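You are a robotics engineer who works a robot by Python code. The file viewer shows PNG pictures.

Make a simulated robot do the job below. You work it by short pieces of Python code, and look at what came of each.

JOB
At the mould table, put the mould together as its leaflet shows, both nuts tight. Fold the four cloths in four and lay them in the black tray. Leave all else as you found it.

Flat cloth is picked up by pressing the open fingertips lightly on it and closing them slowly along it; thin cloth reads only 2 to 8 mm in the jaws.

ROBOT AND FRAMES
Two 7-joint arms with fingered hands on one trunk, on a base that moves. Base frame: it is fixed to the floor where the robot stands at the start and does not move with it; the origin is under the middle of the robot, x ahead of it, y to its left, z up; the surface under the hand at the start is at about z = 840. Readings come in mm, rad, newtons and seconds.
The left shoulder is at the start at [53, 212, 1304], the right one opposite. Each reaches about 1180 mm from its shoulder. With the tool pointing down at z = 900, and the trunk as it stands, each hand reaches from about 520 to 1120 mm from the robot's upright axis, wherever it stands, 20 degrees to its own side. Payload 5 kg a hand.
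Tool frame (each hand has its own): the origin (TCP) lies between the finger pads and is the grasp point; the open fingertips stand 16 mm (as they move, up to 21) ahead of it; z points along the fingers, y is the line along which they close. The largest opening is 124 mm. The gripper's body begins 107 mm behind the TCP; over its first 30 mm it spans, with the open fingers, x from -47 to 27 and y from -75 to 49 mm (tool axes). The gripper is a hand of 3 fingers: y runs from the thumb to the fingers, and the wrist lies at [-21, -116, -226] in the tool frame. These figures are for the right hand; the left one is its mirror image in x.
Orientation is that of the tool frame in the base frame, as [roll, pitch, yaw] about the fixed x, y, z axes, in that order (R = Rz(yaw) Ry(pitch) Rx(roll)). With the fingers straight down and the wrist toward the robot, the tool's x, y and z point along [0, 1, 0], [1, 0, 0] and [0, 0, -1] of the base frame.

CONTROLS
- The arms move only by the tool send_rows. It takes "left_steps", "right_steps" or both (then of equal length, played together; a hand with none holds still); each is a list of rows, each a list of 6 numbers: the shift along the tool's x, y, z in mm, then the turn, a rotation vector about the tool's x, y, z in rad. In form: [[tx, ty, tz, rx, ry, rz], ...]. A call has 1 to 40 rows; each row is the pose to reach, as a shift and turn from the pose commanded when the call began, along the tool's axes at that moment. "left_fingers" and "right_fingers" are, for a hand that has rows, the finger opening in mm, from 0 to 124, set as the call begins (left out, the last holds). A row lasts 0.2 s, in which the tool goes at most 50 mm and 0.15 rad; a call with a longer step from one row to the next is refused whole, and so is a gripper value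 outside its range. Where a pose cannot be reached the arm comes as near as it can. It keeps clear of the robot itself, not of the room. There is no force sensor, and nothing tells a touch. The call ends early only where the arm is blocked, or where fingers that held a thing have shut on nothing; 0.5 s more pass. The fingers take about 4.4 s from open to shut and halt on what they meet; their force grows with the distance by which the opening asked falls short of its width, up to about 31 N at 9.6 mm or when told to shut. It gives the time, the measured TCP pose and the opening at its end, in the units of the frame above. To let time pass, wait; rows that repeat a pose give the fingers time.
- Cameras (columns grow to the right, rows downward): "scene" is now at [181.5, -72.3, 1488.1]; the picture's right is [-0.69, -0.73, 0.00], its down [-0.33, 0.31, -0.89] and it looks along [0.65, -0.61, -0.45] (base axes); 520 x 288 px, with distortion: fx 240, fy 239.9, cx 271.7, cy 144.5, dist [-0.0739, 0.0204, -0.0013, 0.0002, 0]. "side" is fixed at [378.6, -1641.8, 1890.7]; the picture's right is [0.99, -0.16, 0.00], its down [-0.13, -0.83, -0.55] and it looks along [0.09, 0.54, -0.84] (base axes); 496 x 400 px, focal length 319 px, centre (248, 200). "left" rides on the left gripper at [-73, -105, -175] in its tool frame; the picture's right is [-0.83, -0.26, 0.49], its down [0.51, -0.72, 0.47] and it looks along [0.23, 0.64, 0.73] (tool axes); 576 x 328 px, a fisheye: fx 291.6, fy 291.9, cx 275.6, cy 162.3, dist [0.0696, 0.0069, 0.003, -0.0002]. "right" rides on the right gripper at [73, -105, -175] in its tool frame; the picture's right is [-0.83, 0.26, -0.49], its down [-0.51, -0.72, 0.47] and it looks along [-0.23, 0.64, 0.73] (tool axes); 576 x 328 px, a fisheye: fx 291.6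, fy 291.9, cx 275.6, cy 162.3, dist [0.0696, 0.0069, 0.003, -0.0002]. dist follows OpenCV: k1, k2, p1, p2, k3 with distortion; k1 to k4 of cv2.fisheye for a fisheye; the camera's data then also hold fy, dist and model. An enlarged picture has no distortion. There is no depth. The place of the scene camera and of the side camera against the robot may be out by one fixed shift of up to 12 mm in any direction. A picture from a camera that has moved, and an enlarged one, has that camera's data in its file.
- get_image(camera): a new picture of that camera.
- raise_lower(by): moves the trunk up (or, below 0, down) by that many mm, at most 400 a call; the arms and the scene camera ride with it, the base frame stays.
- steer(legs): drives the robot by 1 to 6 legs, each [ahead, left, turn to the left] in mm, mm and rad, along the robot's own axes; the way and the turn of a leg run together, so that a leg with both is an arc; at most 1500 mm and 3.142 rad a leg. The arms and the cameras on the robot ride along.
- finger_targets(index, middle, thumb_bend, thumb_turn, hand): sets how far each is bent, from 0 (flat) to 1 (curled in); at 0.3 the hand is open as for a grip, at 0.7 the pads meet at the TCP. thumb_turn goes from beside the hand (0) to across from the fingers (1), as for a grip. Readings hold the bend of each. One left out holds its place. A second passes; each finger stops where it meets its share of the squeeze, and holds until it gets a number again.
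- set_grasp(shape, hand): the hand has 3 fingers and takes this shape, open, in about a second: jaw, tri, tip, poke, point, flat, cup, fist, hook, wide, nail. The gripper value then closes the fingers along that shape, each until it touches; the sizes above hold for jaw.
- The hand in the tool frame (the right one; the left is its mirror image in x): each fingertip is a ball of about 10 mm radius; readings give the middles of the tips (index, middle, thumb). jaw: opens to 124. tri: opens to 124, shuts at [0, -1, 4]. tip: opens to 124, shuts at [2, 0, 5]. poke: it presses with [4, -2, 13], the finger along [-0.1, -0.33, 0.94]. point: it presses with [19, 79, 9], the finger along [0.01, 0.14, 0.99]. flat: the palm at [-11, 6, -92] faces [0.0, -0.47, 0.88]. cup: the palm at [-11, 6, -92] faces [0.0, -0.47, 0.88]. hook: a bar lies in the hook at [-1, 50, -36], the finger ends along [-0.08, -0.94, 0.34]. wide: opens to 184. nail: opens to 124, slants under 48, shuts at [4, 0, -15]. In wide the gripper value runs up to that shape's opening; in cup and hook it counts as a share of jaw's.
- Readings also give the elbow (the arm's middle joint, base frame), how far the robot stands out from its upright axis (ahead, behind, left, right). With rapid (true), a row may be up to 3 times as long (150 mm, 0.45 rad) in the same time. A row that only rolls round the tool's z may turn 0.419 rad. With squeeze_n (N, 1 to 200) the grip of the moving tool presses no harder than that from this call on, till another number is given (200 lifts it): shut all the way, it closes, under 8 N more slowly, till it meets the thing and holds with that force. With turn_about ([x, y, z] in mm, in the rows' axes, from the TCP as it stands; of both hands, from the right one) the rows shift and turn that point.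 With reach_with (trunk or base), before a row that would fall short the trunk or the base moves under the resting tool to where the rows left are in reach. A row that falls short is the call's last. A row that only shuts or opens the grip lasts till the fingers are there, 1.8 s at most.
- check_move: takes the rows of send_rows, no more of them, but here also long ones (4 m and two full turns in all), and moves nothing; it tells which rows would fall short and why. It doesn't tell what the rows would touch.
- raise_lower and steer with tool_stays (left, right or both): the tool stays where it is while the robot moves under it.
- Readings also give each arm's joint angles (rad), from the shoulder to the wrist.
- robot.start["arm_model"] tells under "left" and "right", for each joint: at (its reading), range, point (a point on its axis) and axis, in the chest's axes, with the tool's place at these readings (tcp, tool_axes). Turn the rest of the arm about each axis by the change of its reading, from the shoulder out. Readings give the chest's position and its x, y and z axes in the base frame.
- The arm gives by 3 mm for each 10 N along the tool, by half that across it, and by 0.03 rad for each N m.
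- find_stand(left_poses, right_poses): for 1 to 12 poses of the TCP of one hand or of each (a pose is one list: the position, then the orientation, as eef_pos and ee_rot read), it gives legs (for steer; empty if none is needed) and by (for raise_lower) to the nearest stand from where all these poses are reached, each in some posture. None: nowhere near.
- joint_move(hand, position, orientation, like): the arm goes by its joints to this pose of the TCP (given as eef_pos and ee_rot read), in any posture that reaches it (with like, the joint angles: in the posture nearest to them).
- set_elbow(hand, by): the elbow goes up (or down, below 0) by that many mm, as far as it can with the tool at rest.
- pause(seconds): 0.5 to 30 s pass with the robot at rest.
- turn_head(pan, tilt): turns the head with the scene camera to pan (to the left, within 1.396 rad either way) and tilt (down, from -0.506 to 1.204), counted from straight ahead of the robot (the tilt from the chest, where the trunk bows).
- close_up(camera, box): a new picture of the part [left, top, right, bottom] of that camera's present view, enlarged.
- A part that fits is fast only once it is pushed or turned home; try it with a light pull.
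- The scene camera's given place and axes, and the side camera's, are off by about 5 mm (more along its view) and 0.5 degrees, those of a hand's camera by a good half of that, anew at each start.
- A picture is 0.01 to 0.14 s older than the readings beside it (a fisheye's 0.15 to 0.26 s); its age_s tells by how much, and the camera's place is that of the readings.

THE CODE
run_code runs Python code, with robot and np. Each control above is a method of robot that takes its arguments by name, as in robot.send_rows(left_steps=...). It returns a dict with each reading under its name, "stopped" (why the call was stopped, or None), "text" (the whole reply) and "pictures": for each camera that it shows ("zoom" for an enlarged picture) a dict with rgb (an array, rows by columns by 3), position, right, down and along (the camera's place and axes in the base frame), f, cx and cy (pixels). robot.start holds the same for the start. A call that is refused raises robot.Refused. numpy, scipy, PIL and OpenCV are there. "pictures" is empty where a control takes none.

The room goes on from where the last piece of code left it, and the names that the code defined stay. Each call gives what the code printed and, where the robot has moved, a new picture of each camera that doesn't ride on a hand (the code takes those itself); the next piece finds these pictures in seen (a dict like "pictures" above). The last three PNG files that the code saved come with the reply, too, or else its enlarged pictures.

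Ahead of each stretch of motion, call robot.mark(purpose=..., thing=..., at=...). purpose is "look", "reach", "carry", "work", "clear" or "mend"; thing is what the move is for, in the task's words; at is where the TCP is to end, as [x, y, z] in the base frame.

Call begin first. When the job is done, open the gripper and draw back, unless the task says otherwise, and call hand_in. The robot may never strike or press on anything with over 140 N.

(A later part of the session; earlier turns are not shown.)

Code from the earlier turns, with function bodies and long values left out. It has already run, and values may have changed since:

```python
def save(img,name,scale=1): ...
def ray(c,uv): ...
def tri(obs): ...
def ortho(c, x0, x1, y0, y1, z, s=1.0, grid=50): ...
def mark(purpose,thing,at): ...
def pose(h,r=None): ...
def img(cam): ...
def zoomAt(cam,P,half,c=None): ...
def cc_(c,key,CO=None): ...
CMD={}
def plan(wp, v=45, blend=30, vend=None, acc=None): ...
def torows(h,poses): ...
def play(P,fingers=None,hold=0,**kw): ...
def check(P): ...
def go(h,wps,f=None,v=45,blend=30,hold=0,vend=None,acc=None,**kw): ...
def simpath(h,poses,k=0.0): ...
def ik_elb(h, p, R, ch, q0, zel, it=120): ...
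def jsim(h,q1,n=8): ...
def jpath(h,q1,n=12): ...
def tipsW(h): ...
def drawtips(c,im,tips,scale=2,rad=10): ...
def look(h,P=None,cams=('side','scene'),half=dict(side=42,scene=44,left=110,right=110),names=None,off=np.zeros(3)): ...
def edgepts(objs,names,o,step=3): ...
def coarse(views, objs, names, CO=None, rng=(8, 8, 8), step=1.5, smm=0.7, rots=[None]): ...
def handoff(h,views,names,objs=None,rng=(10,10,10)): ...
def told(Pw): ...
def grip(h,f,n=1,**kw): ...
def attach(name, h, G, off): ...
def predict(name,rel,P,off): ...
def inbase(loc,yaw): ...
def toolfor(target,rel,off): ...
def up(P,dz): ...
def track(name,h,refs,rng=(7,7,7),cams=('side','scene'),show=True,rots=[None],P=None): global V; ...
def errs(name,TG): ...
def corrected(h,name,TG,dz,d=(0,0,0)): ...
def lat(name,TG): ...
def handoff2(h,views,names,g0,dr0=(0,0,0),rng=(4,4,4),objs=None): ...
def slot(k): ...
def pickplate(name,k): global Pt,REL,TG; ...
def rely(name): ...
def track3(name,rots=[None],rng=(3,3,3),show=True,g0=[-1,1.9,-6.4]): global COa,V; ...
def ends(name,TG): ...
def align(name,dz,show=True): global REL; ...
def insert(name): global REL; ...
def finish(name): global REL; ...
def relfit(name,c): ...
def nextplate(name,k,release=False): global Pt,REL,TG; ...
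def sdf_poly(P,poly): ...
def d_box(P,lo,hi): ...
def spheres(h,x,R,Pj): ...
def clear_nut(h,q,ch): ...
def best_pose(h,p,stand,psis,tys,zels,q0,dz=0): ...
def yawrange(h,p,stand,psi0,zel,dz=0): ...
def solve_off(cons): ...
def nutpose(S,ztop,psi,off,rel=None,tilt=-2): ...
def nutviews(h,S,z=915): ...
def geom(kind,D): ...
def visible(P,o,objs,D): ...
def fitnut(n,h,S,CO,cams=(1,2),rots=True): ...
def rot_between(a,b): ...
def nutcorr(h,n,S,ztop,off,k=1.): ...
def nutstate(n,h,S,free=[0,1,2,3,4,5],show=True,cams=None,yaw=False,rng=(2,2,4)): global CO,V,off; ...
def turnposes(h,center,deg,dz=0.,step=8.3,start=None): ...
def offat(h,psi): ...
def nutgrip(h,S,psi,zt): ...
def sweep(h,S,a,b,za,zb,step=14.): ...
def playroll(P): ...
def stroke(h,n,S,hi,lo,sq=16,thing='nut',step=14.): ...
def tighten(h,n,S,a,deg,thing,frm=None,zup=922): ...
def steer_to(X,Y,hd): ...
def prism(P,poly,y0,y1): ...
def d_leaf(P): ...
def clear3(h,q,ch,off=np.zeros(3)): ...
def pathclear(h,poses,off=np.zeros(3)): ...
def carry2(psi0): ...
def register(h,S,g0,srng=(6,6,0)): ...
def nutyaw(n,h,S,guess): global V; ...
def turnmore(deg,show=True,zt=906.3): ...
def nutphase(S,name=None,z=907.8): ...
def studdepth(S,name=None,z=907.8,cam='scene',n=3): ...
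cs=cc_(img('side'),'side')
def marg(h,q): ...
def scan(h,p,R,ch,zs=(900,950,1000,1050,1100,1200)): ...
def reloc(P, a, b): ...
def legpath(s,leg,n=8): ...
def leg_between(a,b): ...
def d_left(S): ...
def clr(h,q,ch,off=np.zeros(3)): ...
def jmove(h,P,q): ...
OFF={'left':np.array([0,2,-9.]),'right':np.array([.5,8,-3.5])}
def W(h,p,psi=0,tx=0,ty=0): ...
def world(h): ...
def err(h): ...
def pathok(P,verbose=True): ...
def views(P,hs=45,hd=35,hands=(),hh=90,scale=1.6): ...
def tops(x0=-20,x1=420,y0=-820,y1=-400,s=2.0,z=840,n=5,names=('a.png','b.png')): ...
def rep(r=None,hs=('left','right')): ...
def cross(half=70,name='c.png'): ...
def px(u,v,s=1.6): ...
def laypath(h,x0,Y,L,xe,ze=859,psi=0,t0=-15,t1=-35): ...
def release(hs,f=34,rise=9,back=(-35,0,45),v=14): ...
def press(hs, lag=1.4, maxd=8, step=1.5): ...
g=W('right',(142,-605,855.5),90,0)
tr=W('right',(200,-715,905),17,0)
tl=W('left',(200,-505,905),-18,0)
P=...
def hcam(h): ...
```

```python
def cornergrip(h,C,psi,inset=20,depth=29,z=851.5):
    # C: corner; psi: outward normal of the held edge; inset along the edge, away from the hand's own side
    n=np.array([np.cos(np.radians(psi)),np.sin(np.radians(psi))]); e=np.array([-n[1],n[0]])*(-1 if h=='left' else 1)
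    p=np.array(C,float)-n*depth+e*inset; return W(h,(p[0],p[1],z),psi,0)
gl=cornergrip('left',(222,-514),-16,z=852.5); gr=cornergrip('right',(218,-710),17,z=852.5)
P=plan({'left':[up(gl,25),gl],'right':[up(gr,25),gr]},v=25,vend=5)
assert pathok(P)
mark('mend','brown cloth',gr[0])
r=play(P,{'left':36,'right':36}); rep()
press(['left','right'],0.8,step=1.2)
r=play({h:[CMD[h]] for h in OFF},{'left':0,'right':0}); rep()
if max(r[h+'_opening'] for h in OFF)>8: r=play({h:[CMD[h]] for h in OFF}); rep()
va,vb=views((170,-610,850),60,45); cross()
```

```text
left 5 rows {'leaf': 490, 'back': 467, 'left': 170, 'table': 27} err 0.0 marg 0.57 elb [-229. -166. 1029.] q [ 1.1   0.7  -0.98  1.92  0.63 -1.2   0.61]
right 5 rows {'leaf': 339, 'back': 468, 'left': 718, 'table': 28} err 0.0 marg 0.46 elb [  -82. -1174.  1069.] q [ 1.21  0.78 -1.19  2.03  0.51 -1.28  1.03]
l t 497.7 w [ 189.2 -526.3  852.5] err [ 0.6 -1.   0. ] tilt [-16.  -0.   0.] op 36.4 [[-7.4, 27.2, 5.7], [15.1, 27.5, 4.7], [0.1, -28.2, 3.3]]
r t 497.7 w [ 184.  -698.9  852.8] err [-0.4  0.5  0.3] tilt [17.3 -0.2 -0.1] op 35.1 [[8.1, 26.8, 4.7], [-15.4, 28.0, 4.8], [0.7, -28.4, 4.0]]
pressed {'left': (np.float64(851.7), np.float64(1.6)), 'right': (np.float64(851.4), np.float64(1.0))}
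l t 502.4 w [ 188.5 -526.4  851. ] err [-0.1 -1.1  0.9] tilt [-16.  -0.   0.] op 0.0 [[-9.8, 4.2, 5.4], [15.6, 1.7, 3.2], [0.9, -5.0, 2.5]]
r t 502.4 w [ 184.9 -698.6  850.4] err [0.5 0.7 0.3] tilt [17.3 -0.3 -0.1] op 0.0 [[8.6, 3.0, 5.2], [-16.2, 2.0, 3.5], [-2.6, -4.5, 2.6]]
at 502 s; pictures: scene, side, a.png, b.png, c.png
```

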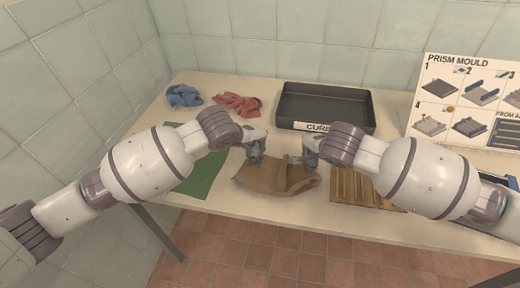

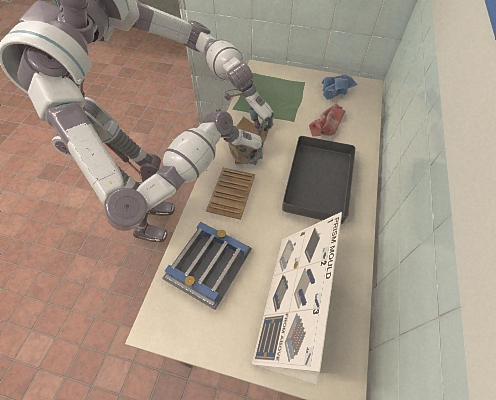

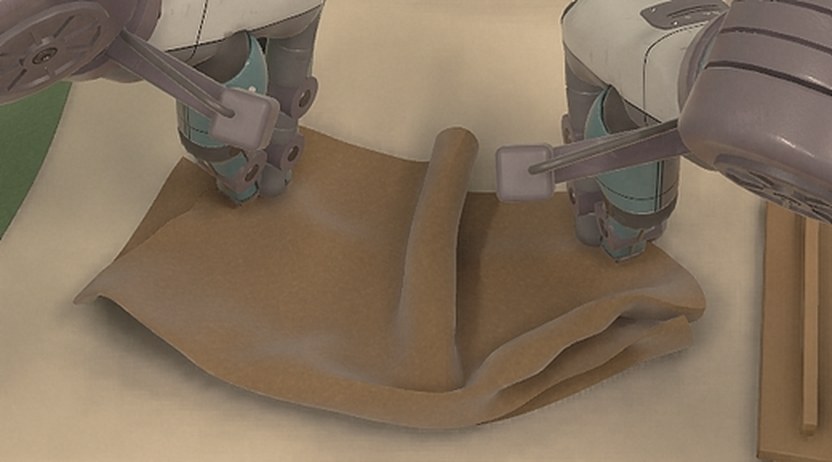

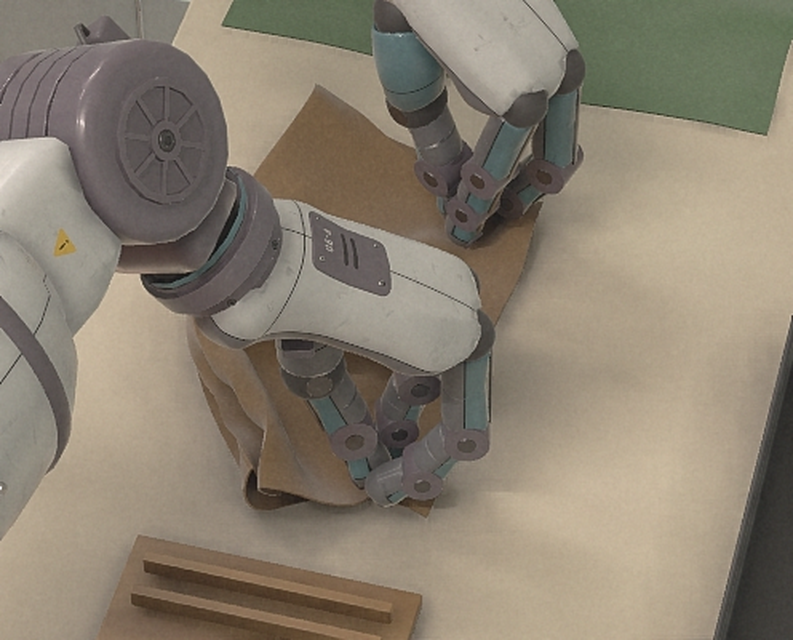

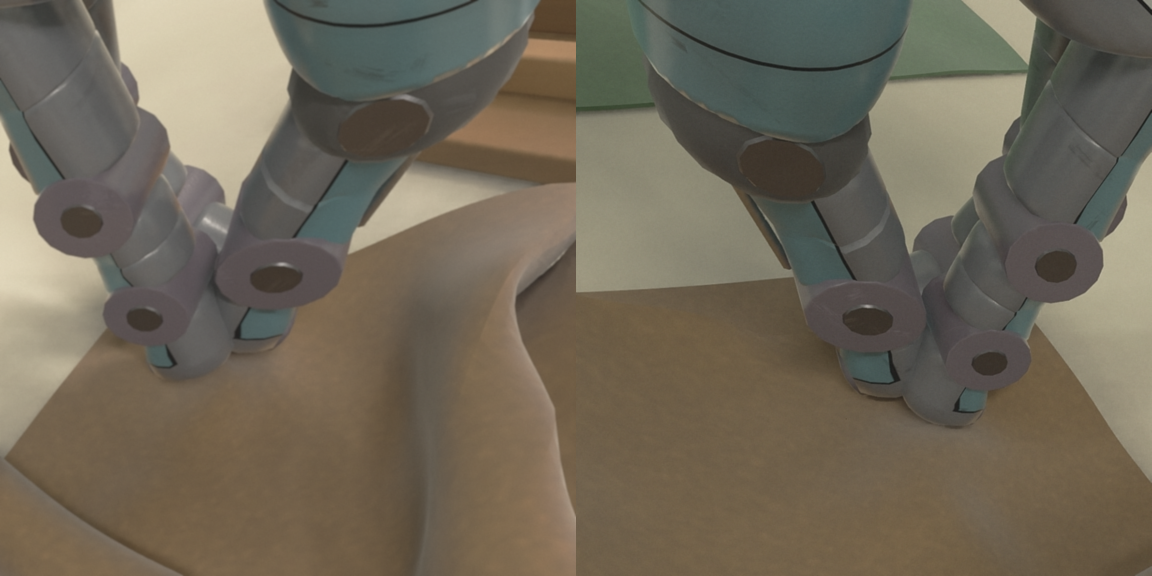

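```python
mark('mend','brown cloth',CMD['right'][0]+[10,0,22])
P=plan({h:[up(CMD[h],10),(CMD[h][0]+[12,0,20],CMD[h][1])] for h in OFF},v=8)
r=play({h:P[h][:2] for h in P}); r=play({h:P[h][2:] for h in P},{'left':60,'right':60},hold=1); rep()
TT=tops(0,320,-820,-400,2.2)
save(np.hstack([ortho(hcam(h),60,300,-780,-440,840,2.0,50) for h in OFF]),'c.png')
```

```text
l t 504.7 w [ 201.2 -526.2  870.3] err [ 0.6 -0.9  0.2] tilt [-16.   -0.   -0.1] op 58.7 [[-8.6, 39.0, 4.6], [15.8, 39.3, 4.6], [-0.6, -41.2, 4.0]]
r t 504.7 w [ 196.5 -698.7  869.4] err [ 0.1  0.7 -0.7] tilt [17.1 -0.2 -0.1] op 59.1 [[10.1, 39.6, 5.4], [-16.3, 39.7, 5.4], [-1.7, -42.9, 4.2]]
at 505 s; pictures: scene, side, a.png, b.png, c.png
```

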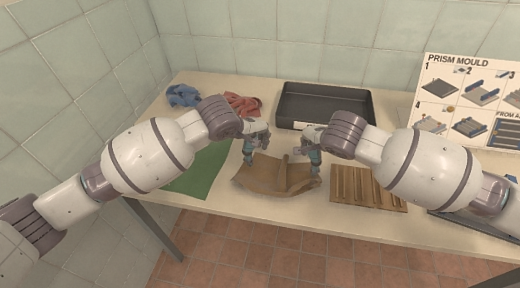

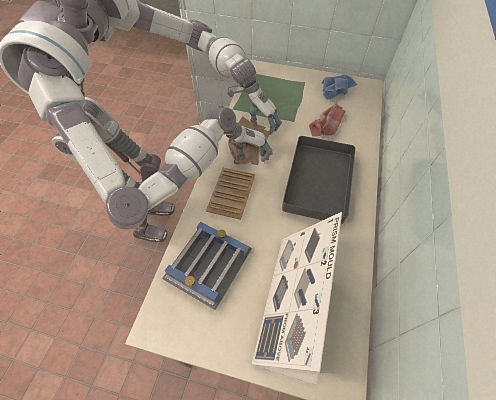

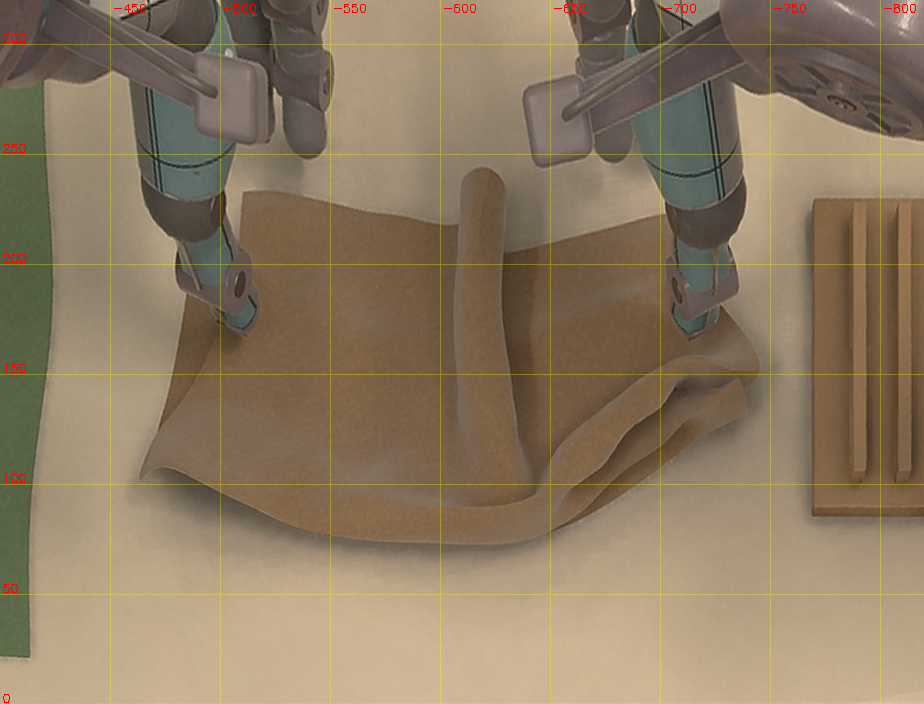

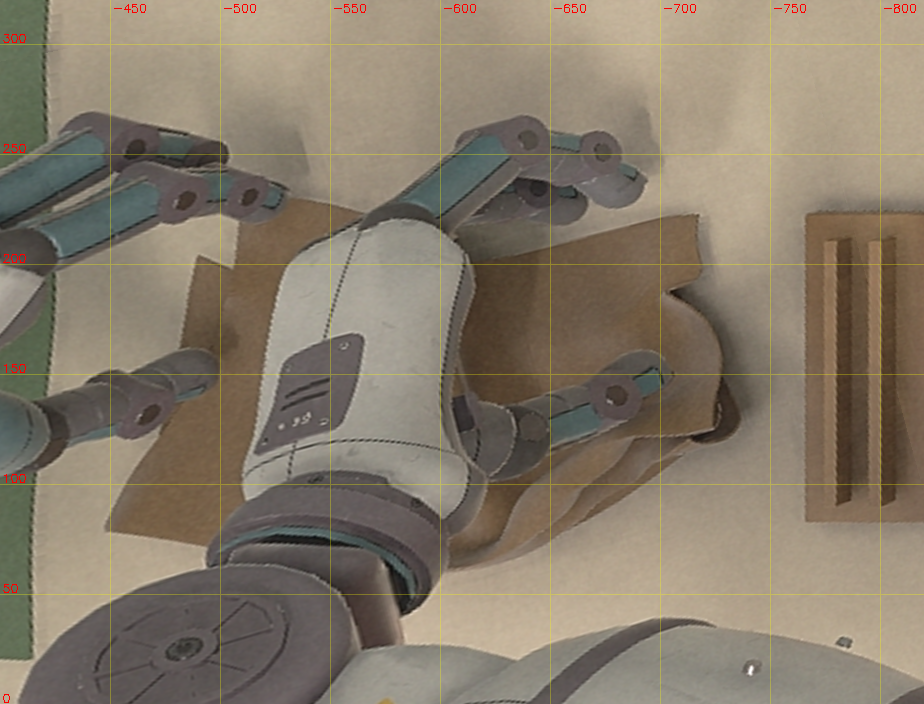

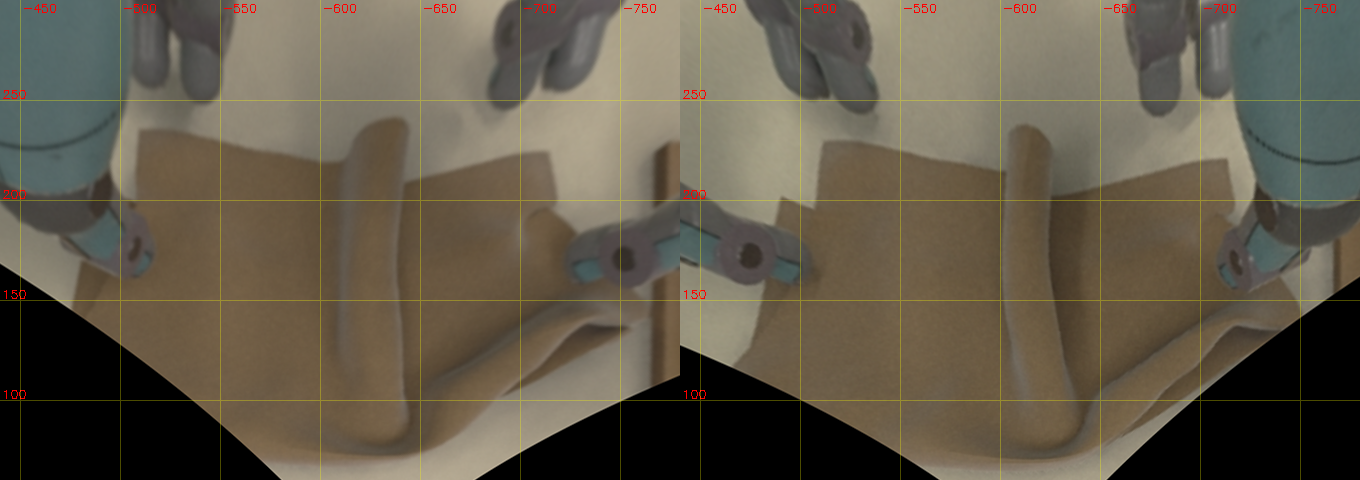

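```python
def cornergrip(h,C,psi,inset=20,depth=29,z=851.5,tx=1.2):
    n=np.array([np.cos(np.radians(psi)),np.sin(np.radians(psi))]); e=np.array([-n[1],n[0]])*(-1 if h=='left' else 1)
    p=np.array(C,float)-n*depth+e*inset; return W(h,(p[0],p[1],z),psi,tx)
gl=cornergrip('left',(234,-510),-10,depth=31,z=852.5); gr=cornergrip('right',(223,-714),12,depth=28,z=852.5)
P=plan({'left':[gl],'right':[gr]},v=9,vend=4)
mark('mend','brown cloth',gr[0])
r=play(P,{'left':58,'right':52}); rep()
press(['left','right'],1.8,step=1.8); rep()
r=play({h:[CMD[h]] for h in OFF},{'left':36,'right':30}); rep()
va,vb=views((190,-610,850),60,45); cross()
```

```text
l t 506.4 w [ 200.2 -525.3  852.4] err [ 0.2 -1.  -0.1] tilt [-10.1   1.3   0. ] op 58.2 [[-8.6, 39.0, 4.6], [16.4, 39.1, 4.4], [-0.3, -40.0, 4.3]]
r t 506.4 w [ 191.8 -700.1  852.3] err [ 0.4  0.1 -0.2] tilt [12.2  1.3  0.2] op 51.5 [[8.6, 34.4, 5.4], [-14.7, 35.8, 5.2], [0.5, -36.7, 2.9]]
pressed {'left': (np.float64(850.6), np.float64(1.8)), 'right': (np.float64(850.3), np.float64(1.6))}
l t 507.3 w [ 200.  -525.   850.6] err [ 0.  -0.7  1.7] tilt [-10.1   1.    0.1] op 58.2 [[-8.5, 38.1, 4.6], [16.4, 39.1, 4.4], [-0.3, -40.0, 4.3]]
r t 507.3 w [ 191.3 -700.2  850.3] err [-0.1  0.   1.4] tilt [12.2  1.2  0.2] op 51.4 [[8.6, 34.4, 5.4], [-14.7, 35.8, 5.2], [0.5, -36.7, 2.9]]
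l t 508.9 w [ 200.1 -525.   849.2] err [ 0.1 -0.7  0.3] tilt [-10.1   1.2   0.1] op 23.9 [[-8.2, 16.0, 3.1], [16.3, 18.7, 2.7], [-1.3, -13.8, 0.9]]
r t 508.9 w [ 191.6 -700.   848.7] err [ 0.2  0.3 -0.2] tilt [12.2  1.3  0.2] op 23.5 [[8.8, 13.3, 1.8], [-14.3, 16.6, 2.4], [1.2, -9.7, -1.2]]
at 510 s; pictures: scene, side, a.png, b.png, c.png
```

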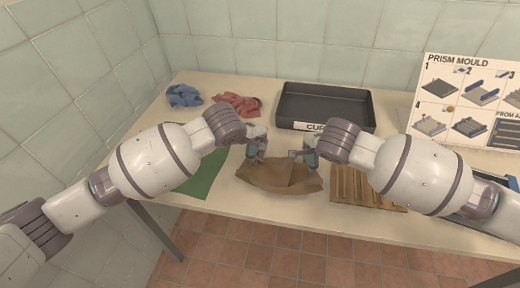

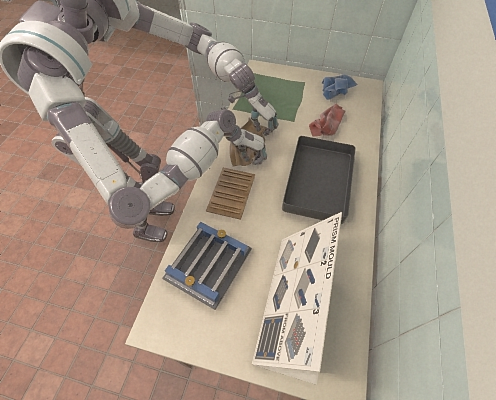

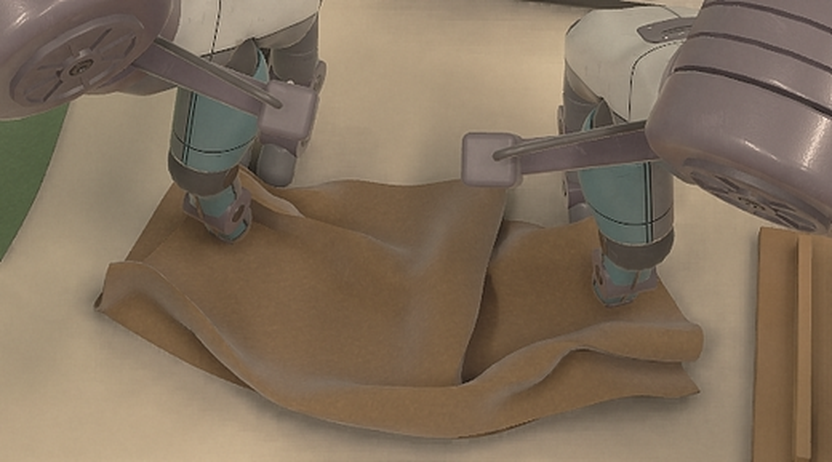

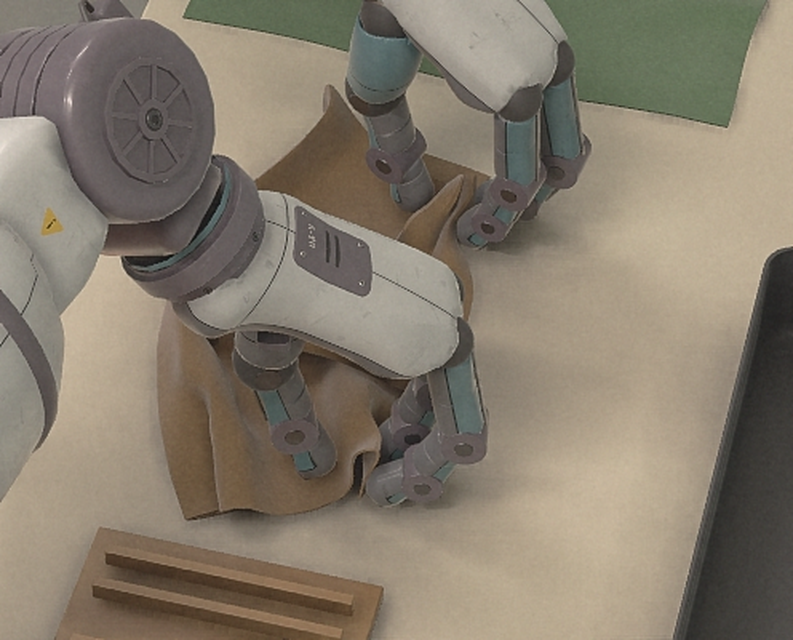

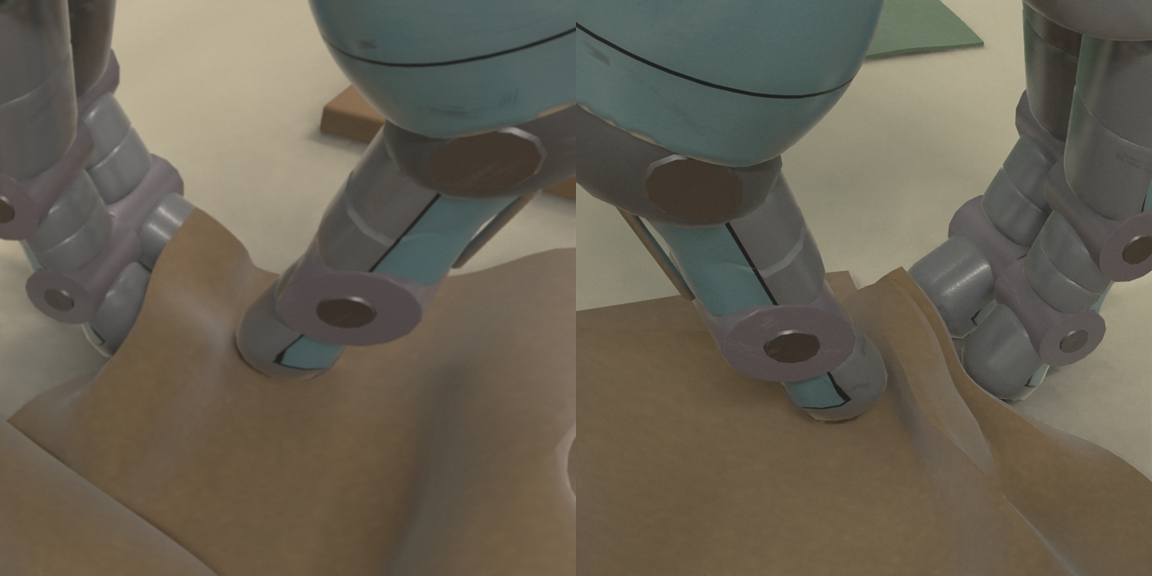

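```python
def shut(hs,rise=2.8):
    r=play({h:[up(CMD[h],rise)] for h in hs}) if rise else None
    r=play({h:[CMD[h]] for h in hs},{h:0 for h in hs}); rep(hs=hs)
    bad=[h for h in hs if r[h+'_opening']>12]
    if bad:
        r=play({h:[CMD[h]] for h in bad},{h:r[h+'_opening']+8 for h in bad}); r=play({h:[CMD[h]] for h in bad},{h:0 for h in bad}); rep(hs=bad)
    return r
r=shut(['left','right'],3.0)
va,vb=views((190,-610,850),60,45); cross()
```

```text
l t 512.7 w [ 199.6 -525.2  852.3] err [-0.4 -0.9  0.4] tilt [-10.2   1.3   0.1] op 0.0 [[-9.0, 4.3, 4.7], [15.0, 4.8, 6.4], [0.6, -14.6, 4.5]]
r t 512.7 w [ 190.9 -699.8  851.3] err [-0.6  0.5 -0.6] tilt [12.2  1.3  0.2] op 0.6 [[16.8, 5.9, 3.8], [-14.4, 4.7, 3.1], [1.3, -6.3, 1.5]]
at 513 s; pictures: scene, side, a.png, b.png, c.png
```

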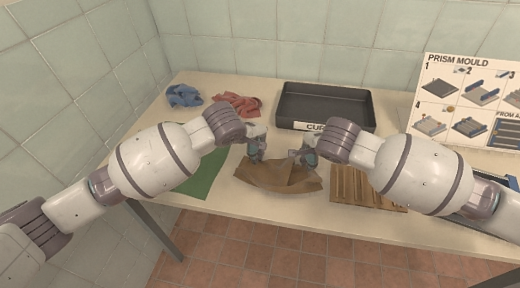

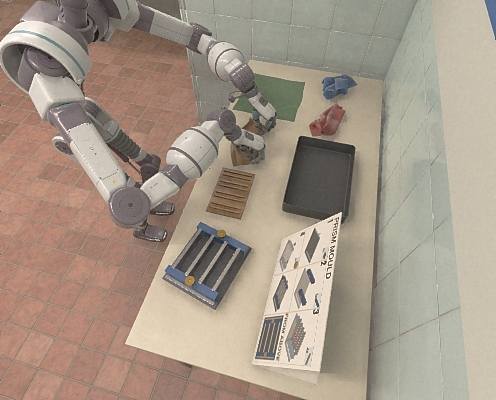

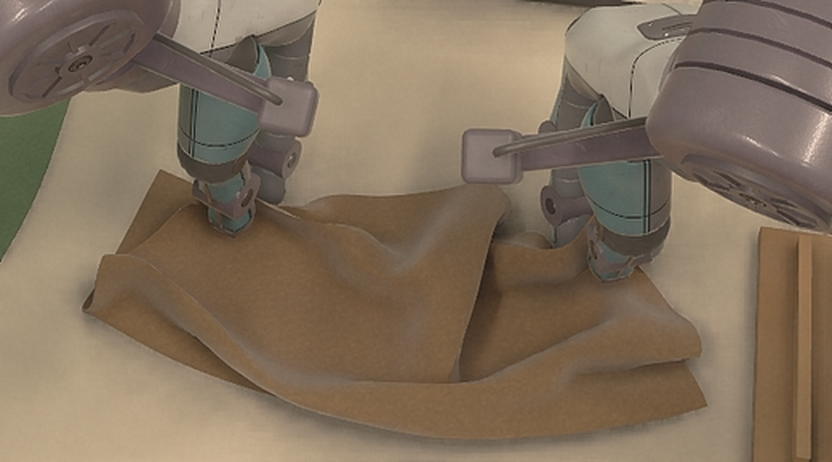

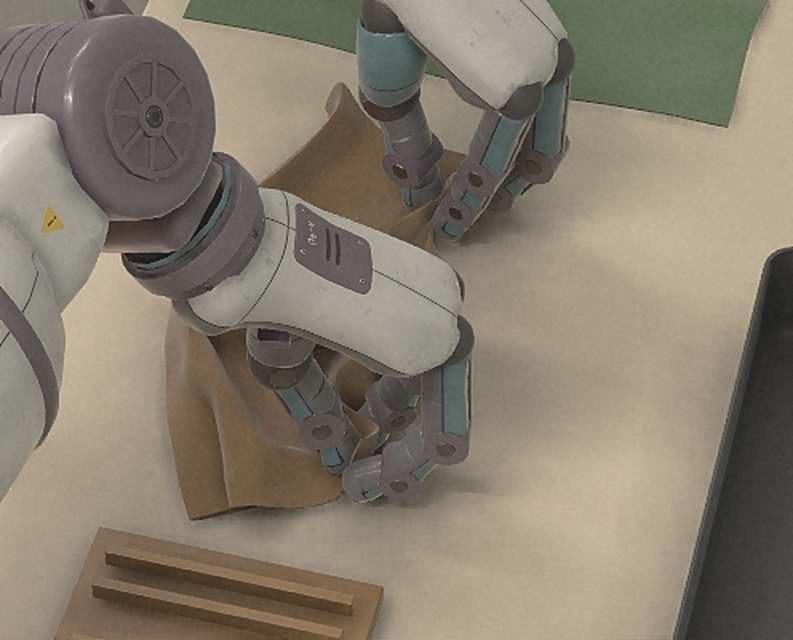

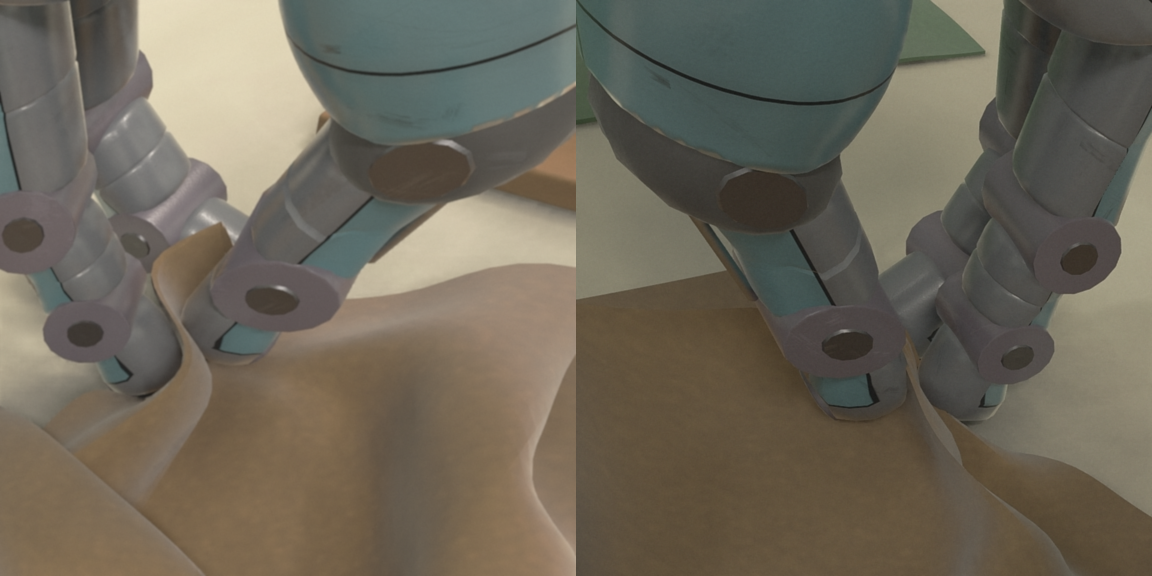

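```python
P=plan({'left':[W('left',(205,-515,900),-9,0),W('left',(235,-475,1010),-4,-6),W('left',(300,-463,1150),0,-12)],'right':[W('right',(197,-703,900),11,0),W('right',(232,-715,1010),4,-6),W('right',(300,-717,1150),0,-12)]},v=32)
assert pathok(P)
mark('carry','brown cloth',P['right'][-1][0])
r=play(P); rep()
va,vb=views((290,-590,1010),110,75); cross(130)
```

```text
left 12 rows {'leaf': 496, 'back': 374, 'left': 168, 'table': 40} err 0.0 marg 0.53 elb [-136. -171. 1141.] q [ 1.46  0.64 -0.81  1.87  0.68 -1.48  0.72]
right 12 rows {'leaf': 338, 'back': 374, 'left': 702, 'table': 40} err 0.0 marg 0.35 elb [    1. -1132.  1181.] q [ 1.57  0.69 -1.    1.98  0.61 -1.65  1.1 ]
l t 515.9 w [ 300.2 -464.8 1149.1] err [ 0.2 -1.8 -0.9] tilt [  0.  -12.1   0.3] op 0.0 [[-9.0, 4.3, 4.7], [13.0, 5.1, 4.8], [1.0, -14.2, 4.6]]
r t 515.9 w [ 300.3 -716.1 1149. ] err [ 0.3  0.9 -1. ] tilt [  0.1 -12.1  -0.2] op 0.0 [[11.1, 8.0, 5.0], [-16.6, 4.1, 4.0], [-1.4, -6.5, 1.7]]
at 517 s; pictures: scene, side, a.png, b.png, c.png
```

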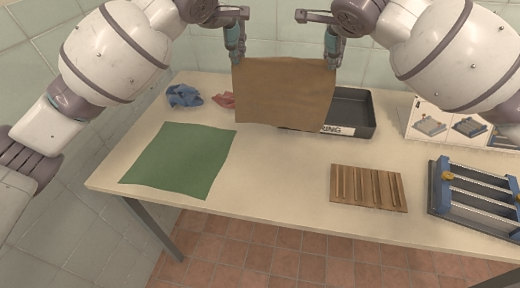

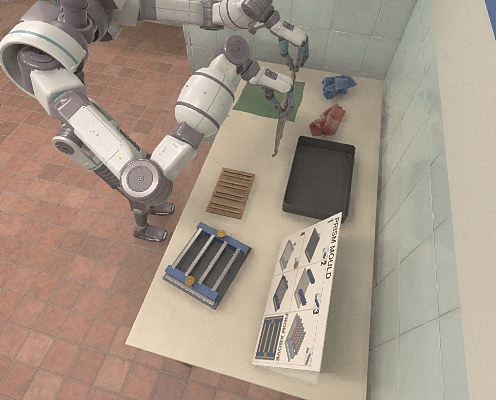

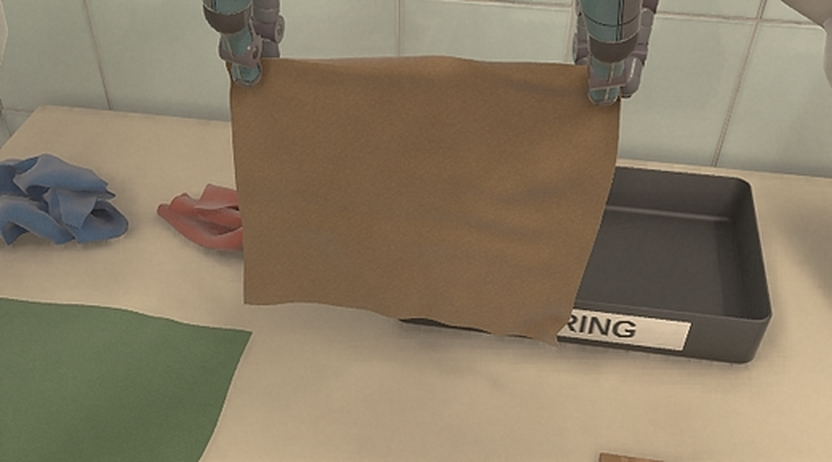

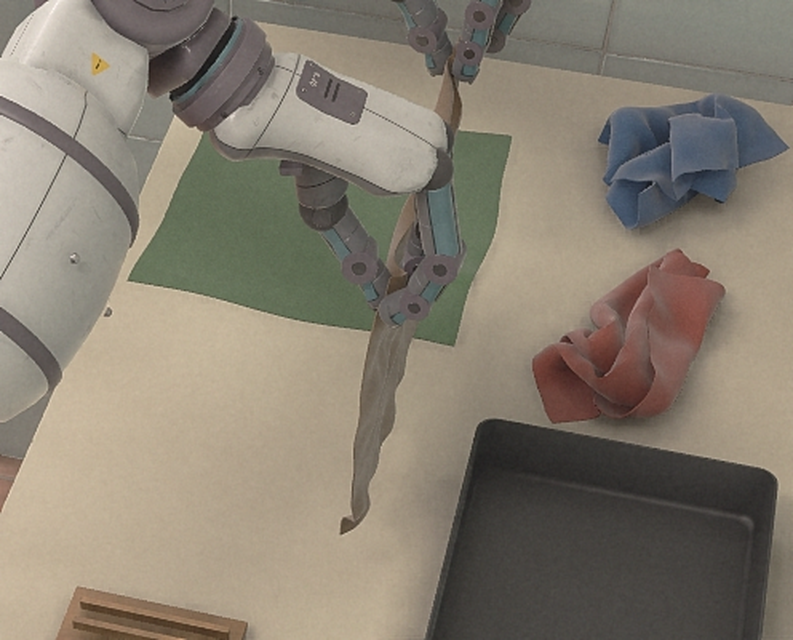

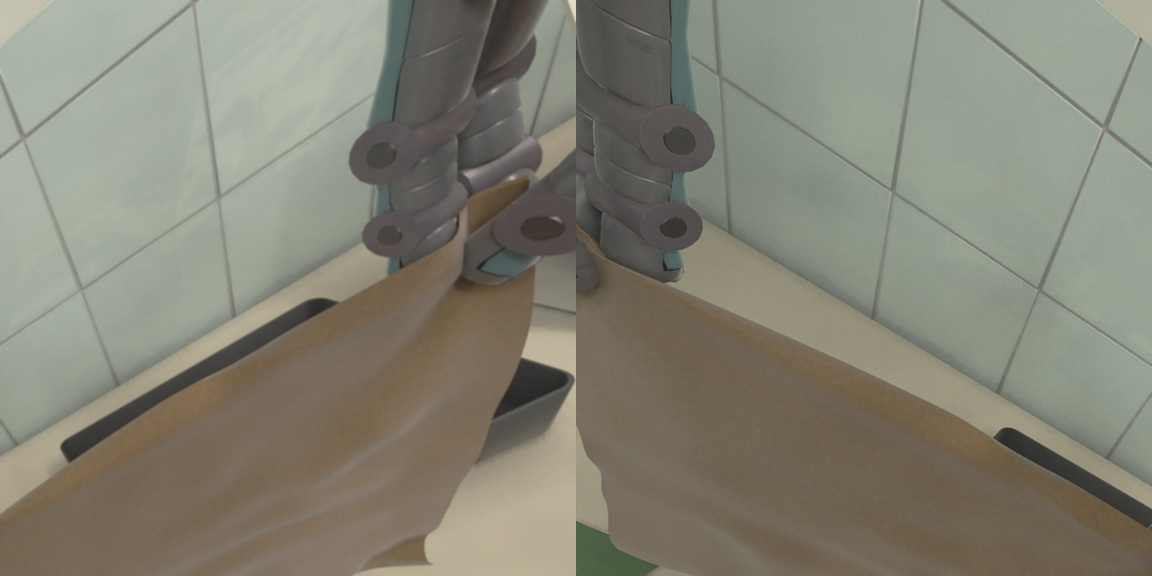

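```python
va,vb=views((290,-590,1010),110,75)
save(np.hstack([zoomAt('side',world(h)+[0,-30,-20],26,cs)['rgb'] for h in OFF]),'c.png',1.4)
print('br',tri([(va,px(556,345)),(vb,px(341,533))]))
d=ray(va,px(244,304))[0]; c=va['position']; print([(c+d*(X-c[0])/d[0]).round() for X in (285,295,305)])
for uv in [(232,85),(619,105)]:
    d=ray(va,px(*uv))[0]; print((c+d*(300-c[0])/d[0]).round())
```

```text
br (array([ 283.15, -719.  ,  912.32]), array([0.95, 0.95]))
[array([ 285., -433.,  914.]), array([ 295., -429.,  905.]), array([ 305., -425.,  896.])]
[ 300. -447. 1124.]
[ 300. -732. 1135.]
at 517 s; pictures: a.png, b.png, c.png
```

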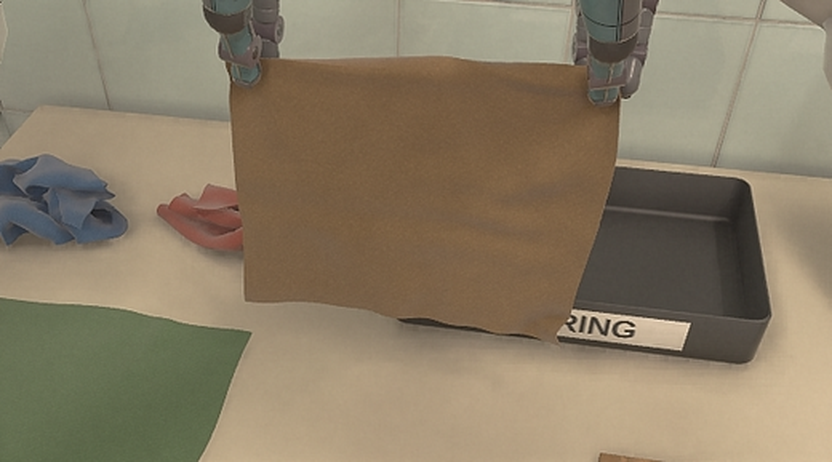

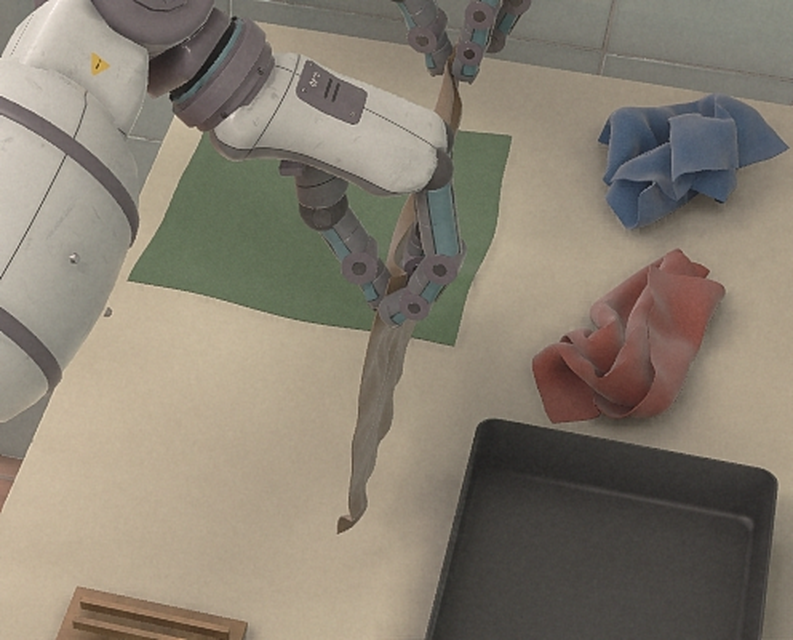

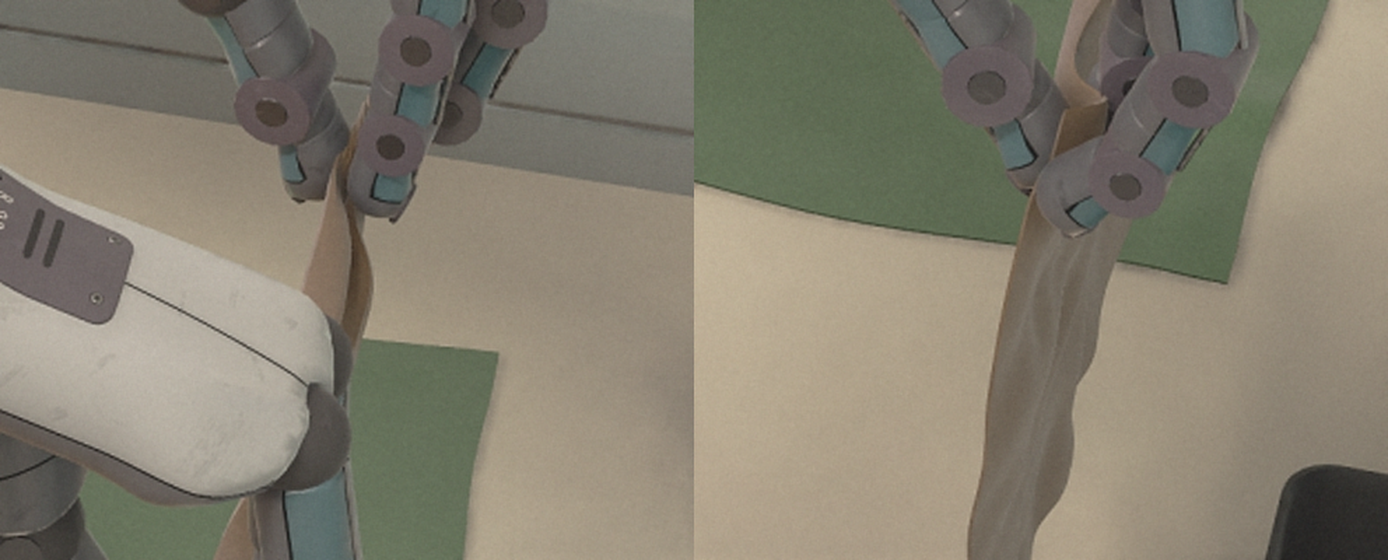

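```python
def both(pts,YL,YR,psi=0):
    return {'left':[W('left',(x,YL,z),psi,t) for x,z,t in pts],'right':[W('right',(x,YR,z),psi,t) for x,z,t in pts]}
P=plan(both([(328,1085,-12),(270,1062,-8),(195,1012,-3),(128,938,0)],-468,-726),v=26,blend=25,vend=8)
assert pathok(P)
mark('work','brown cloth',P['right'][-1][0])
r=play(P); rep()
TT=tops(0,360,-820,-400,2.2); save(zoomAt('side',np.array([200,-620,870.]),45,cs)['rgb'],'c.png',1.6)
```

```text
left 15 rows {'leaf': 562, 'back': 354, 'left': 135, 'table': 113} err 0.0 marg 0.34 elb [-263. -119. 1062.] q [ 1.1   0.83 -0.89  2.18  0.61 -1.46  0.91]
right 15 rows {'leaf': 316, 'back': 354, 'left': 703, 'table': 113} err 0.0 marg 0.26 elb [  -77. -1182.  1086.] q [ 1.24  0.8  -1.13  2.26  0.51 -1.67  1.34]
l t 520.8 w [ 128.1 -470.   937.3] err [ 0.1 -2.  -0.7] tilt [ 0.2 -0.5 -0.1] op 0.0 [[-9.0, 4.3, 4.7], [13.0, 5.1, 4.8], [0.4, -13.7, 4.9]]
r t 520.8 w [ 128.2 -724.8  937.5] err [ 0.2  1.2 -0.5] tilt [ 0.2 -0.4  0. ] op 0.0 [[11.1, 8.0, 5.0], [-16.6, 4.1, 4.0], [-1.4, -6.5, 1.7]]
at 523 s; pictures: scene, side, a.png, b.png, c.png
```

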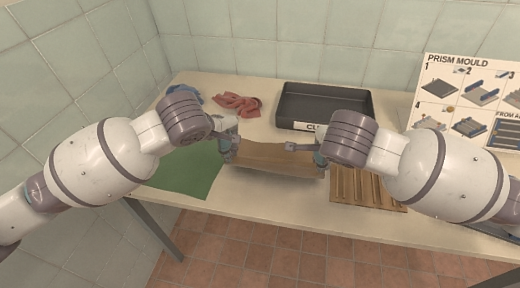

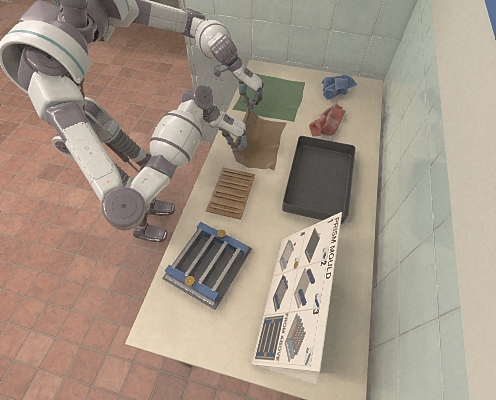

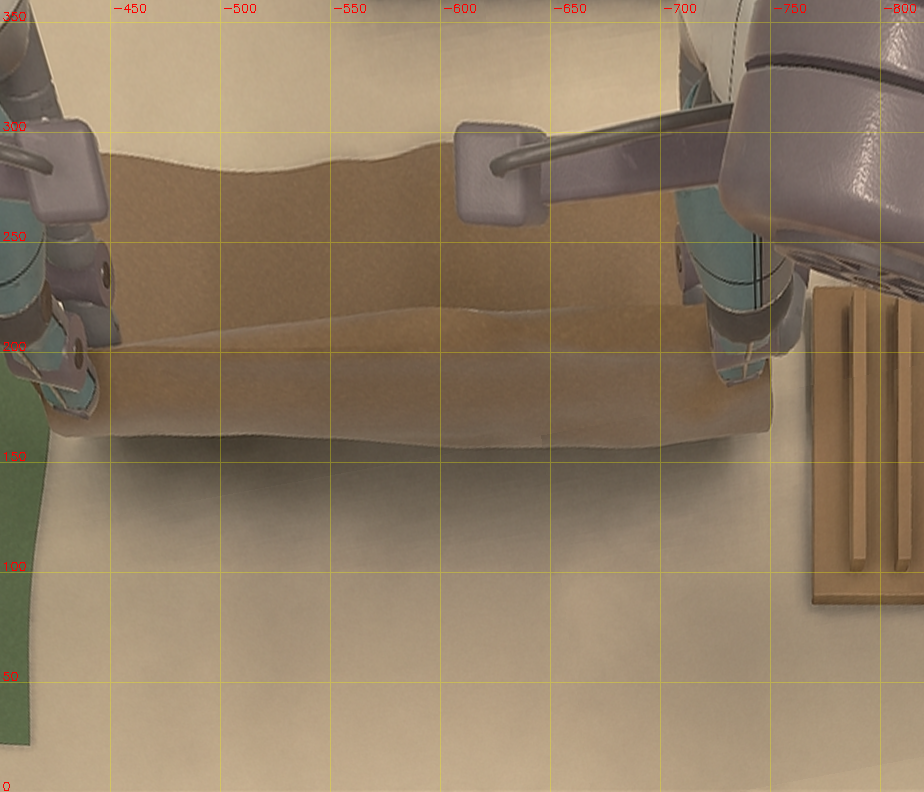

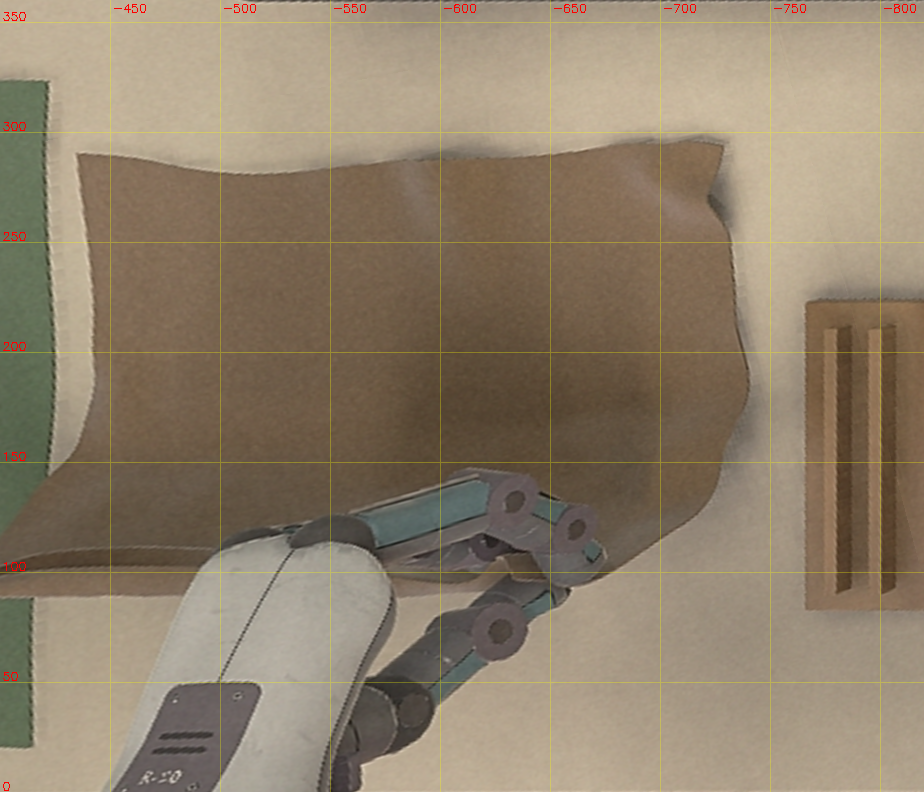

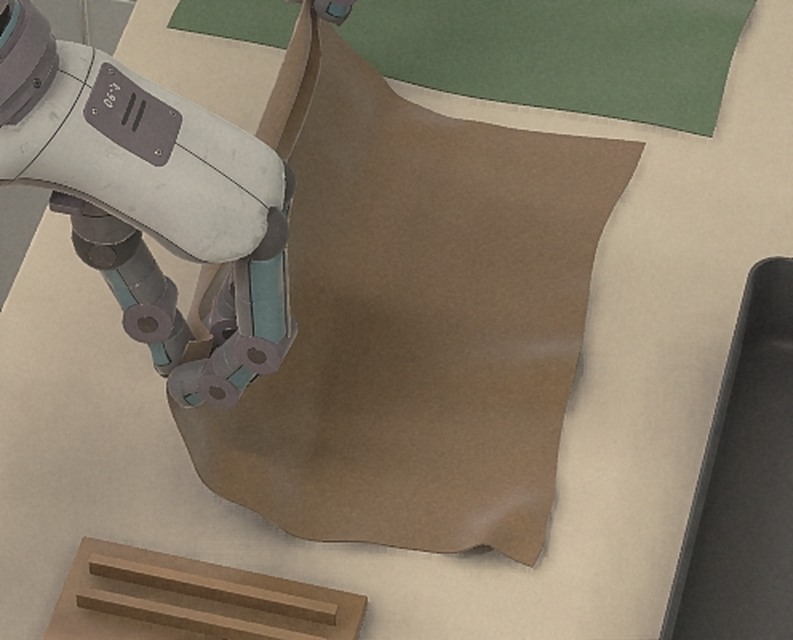

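```python
wl=[W('left',(165,-461,930),0,6),W('left',(208,-455,902),0,16),W('left',(236,-452,862),0,25)]
wr=[W('right',(165,-721,930),0,6),W('right',(210,-716,902),0,16),W('right',(240,-714,862),0,25)]
P=plan({'left':wl,'right':wr},v=22,blend=20,vend=6)
assert pathok(P)
mark('work','brown cloth',P['right'][-1][0])
r=play(P); rep()
va,vb=views((220,-590,850),70,45); cross(110)
```

```text
left 9 rows {'leaf': 541, 'back': 403, 'left': 139, 'table': 18} err 0.0 marg 0.37 elb [-150. -206. 1066.] q [ 1.29  0.57 -0.96  1.53  0.9  -1.57  0.6 ]
right 9 rows {'leaf': 293, 'back': 399, 'left': 699, 'table': 18} err 0.0 marg 0.29 elb [  -27. -1102.  1080.] q [ 1.32  0.61 -1.09  1.65  0.91 -1.59  1.01]
l t 525.3 w [ 235.6 -455.4  861. ] err [-0.4 -3.4 -1. ] tilt [-0.1 25.1  0. ] op 0.0 [[-9.0, 4.3, 4.7], [13.0, 5.1, 4.8], [0.4, -13.7, 4.9]]
r t 525.3 w [ 240.  -712.   861.7] err [-0.   2.  -0.3] tilt [ 0.2 25.1  0.2] op 0.0 [[10.2, 8.2, 6.2], [-14.6, 5.3, 4.8], [-1.4, -6.5, 1.7]]
at 525 s; pictures: scene, side, a.png, b.png, c.png
```

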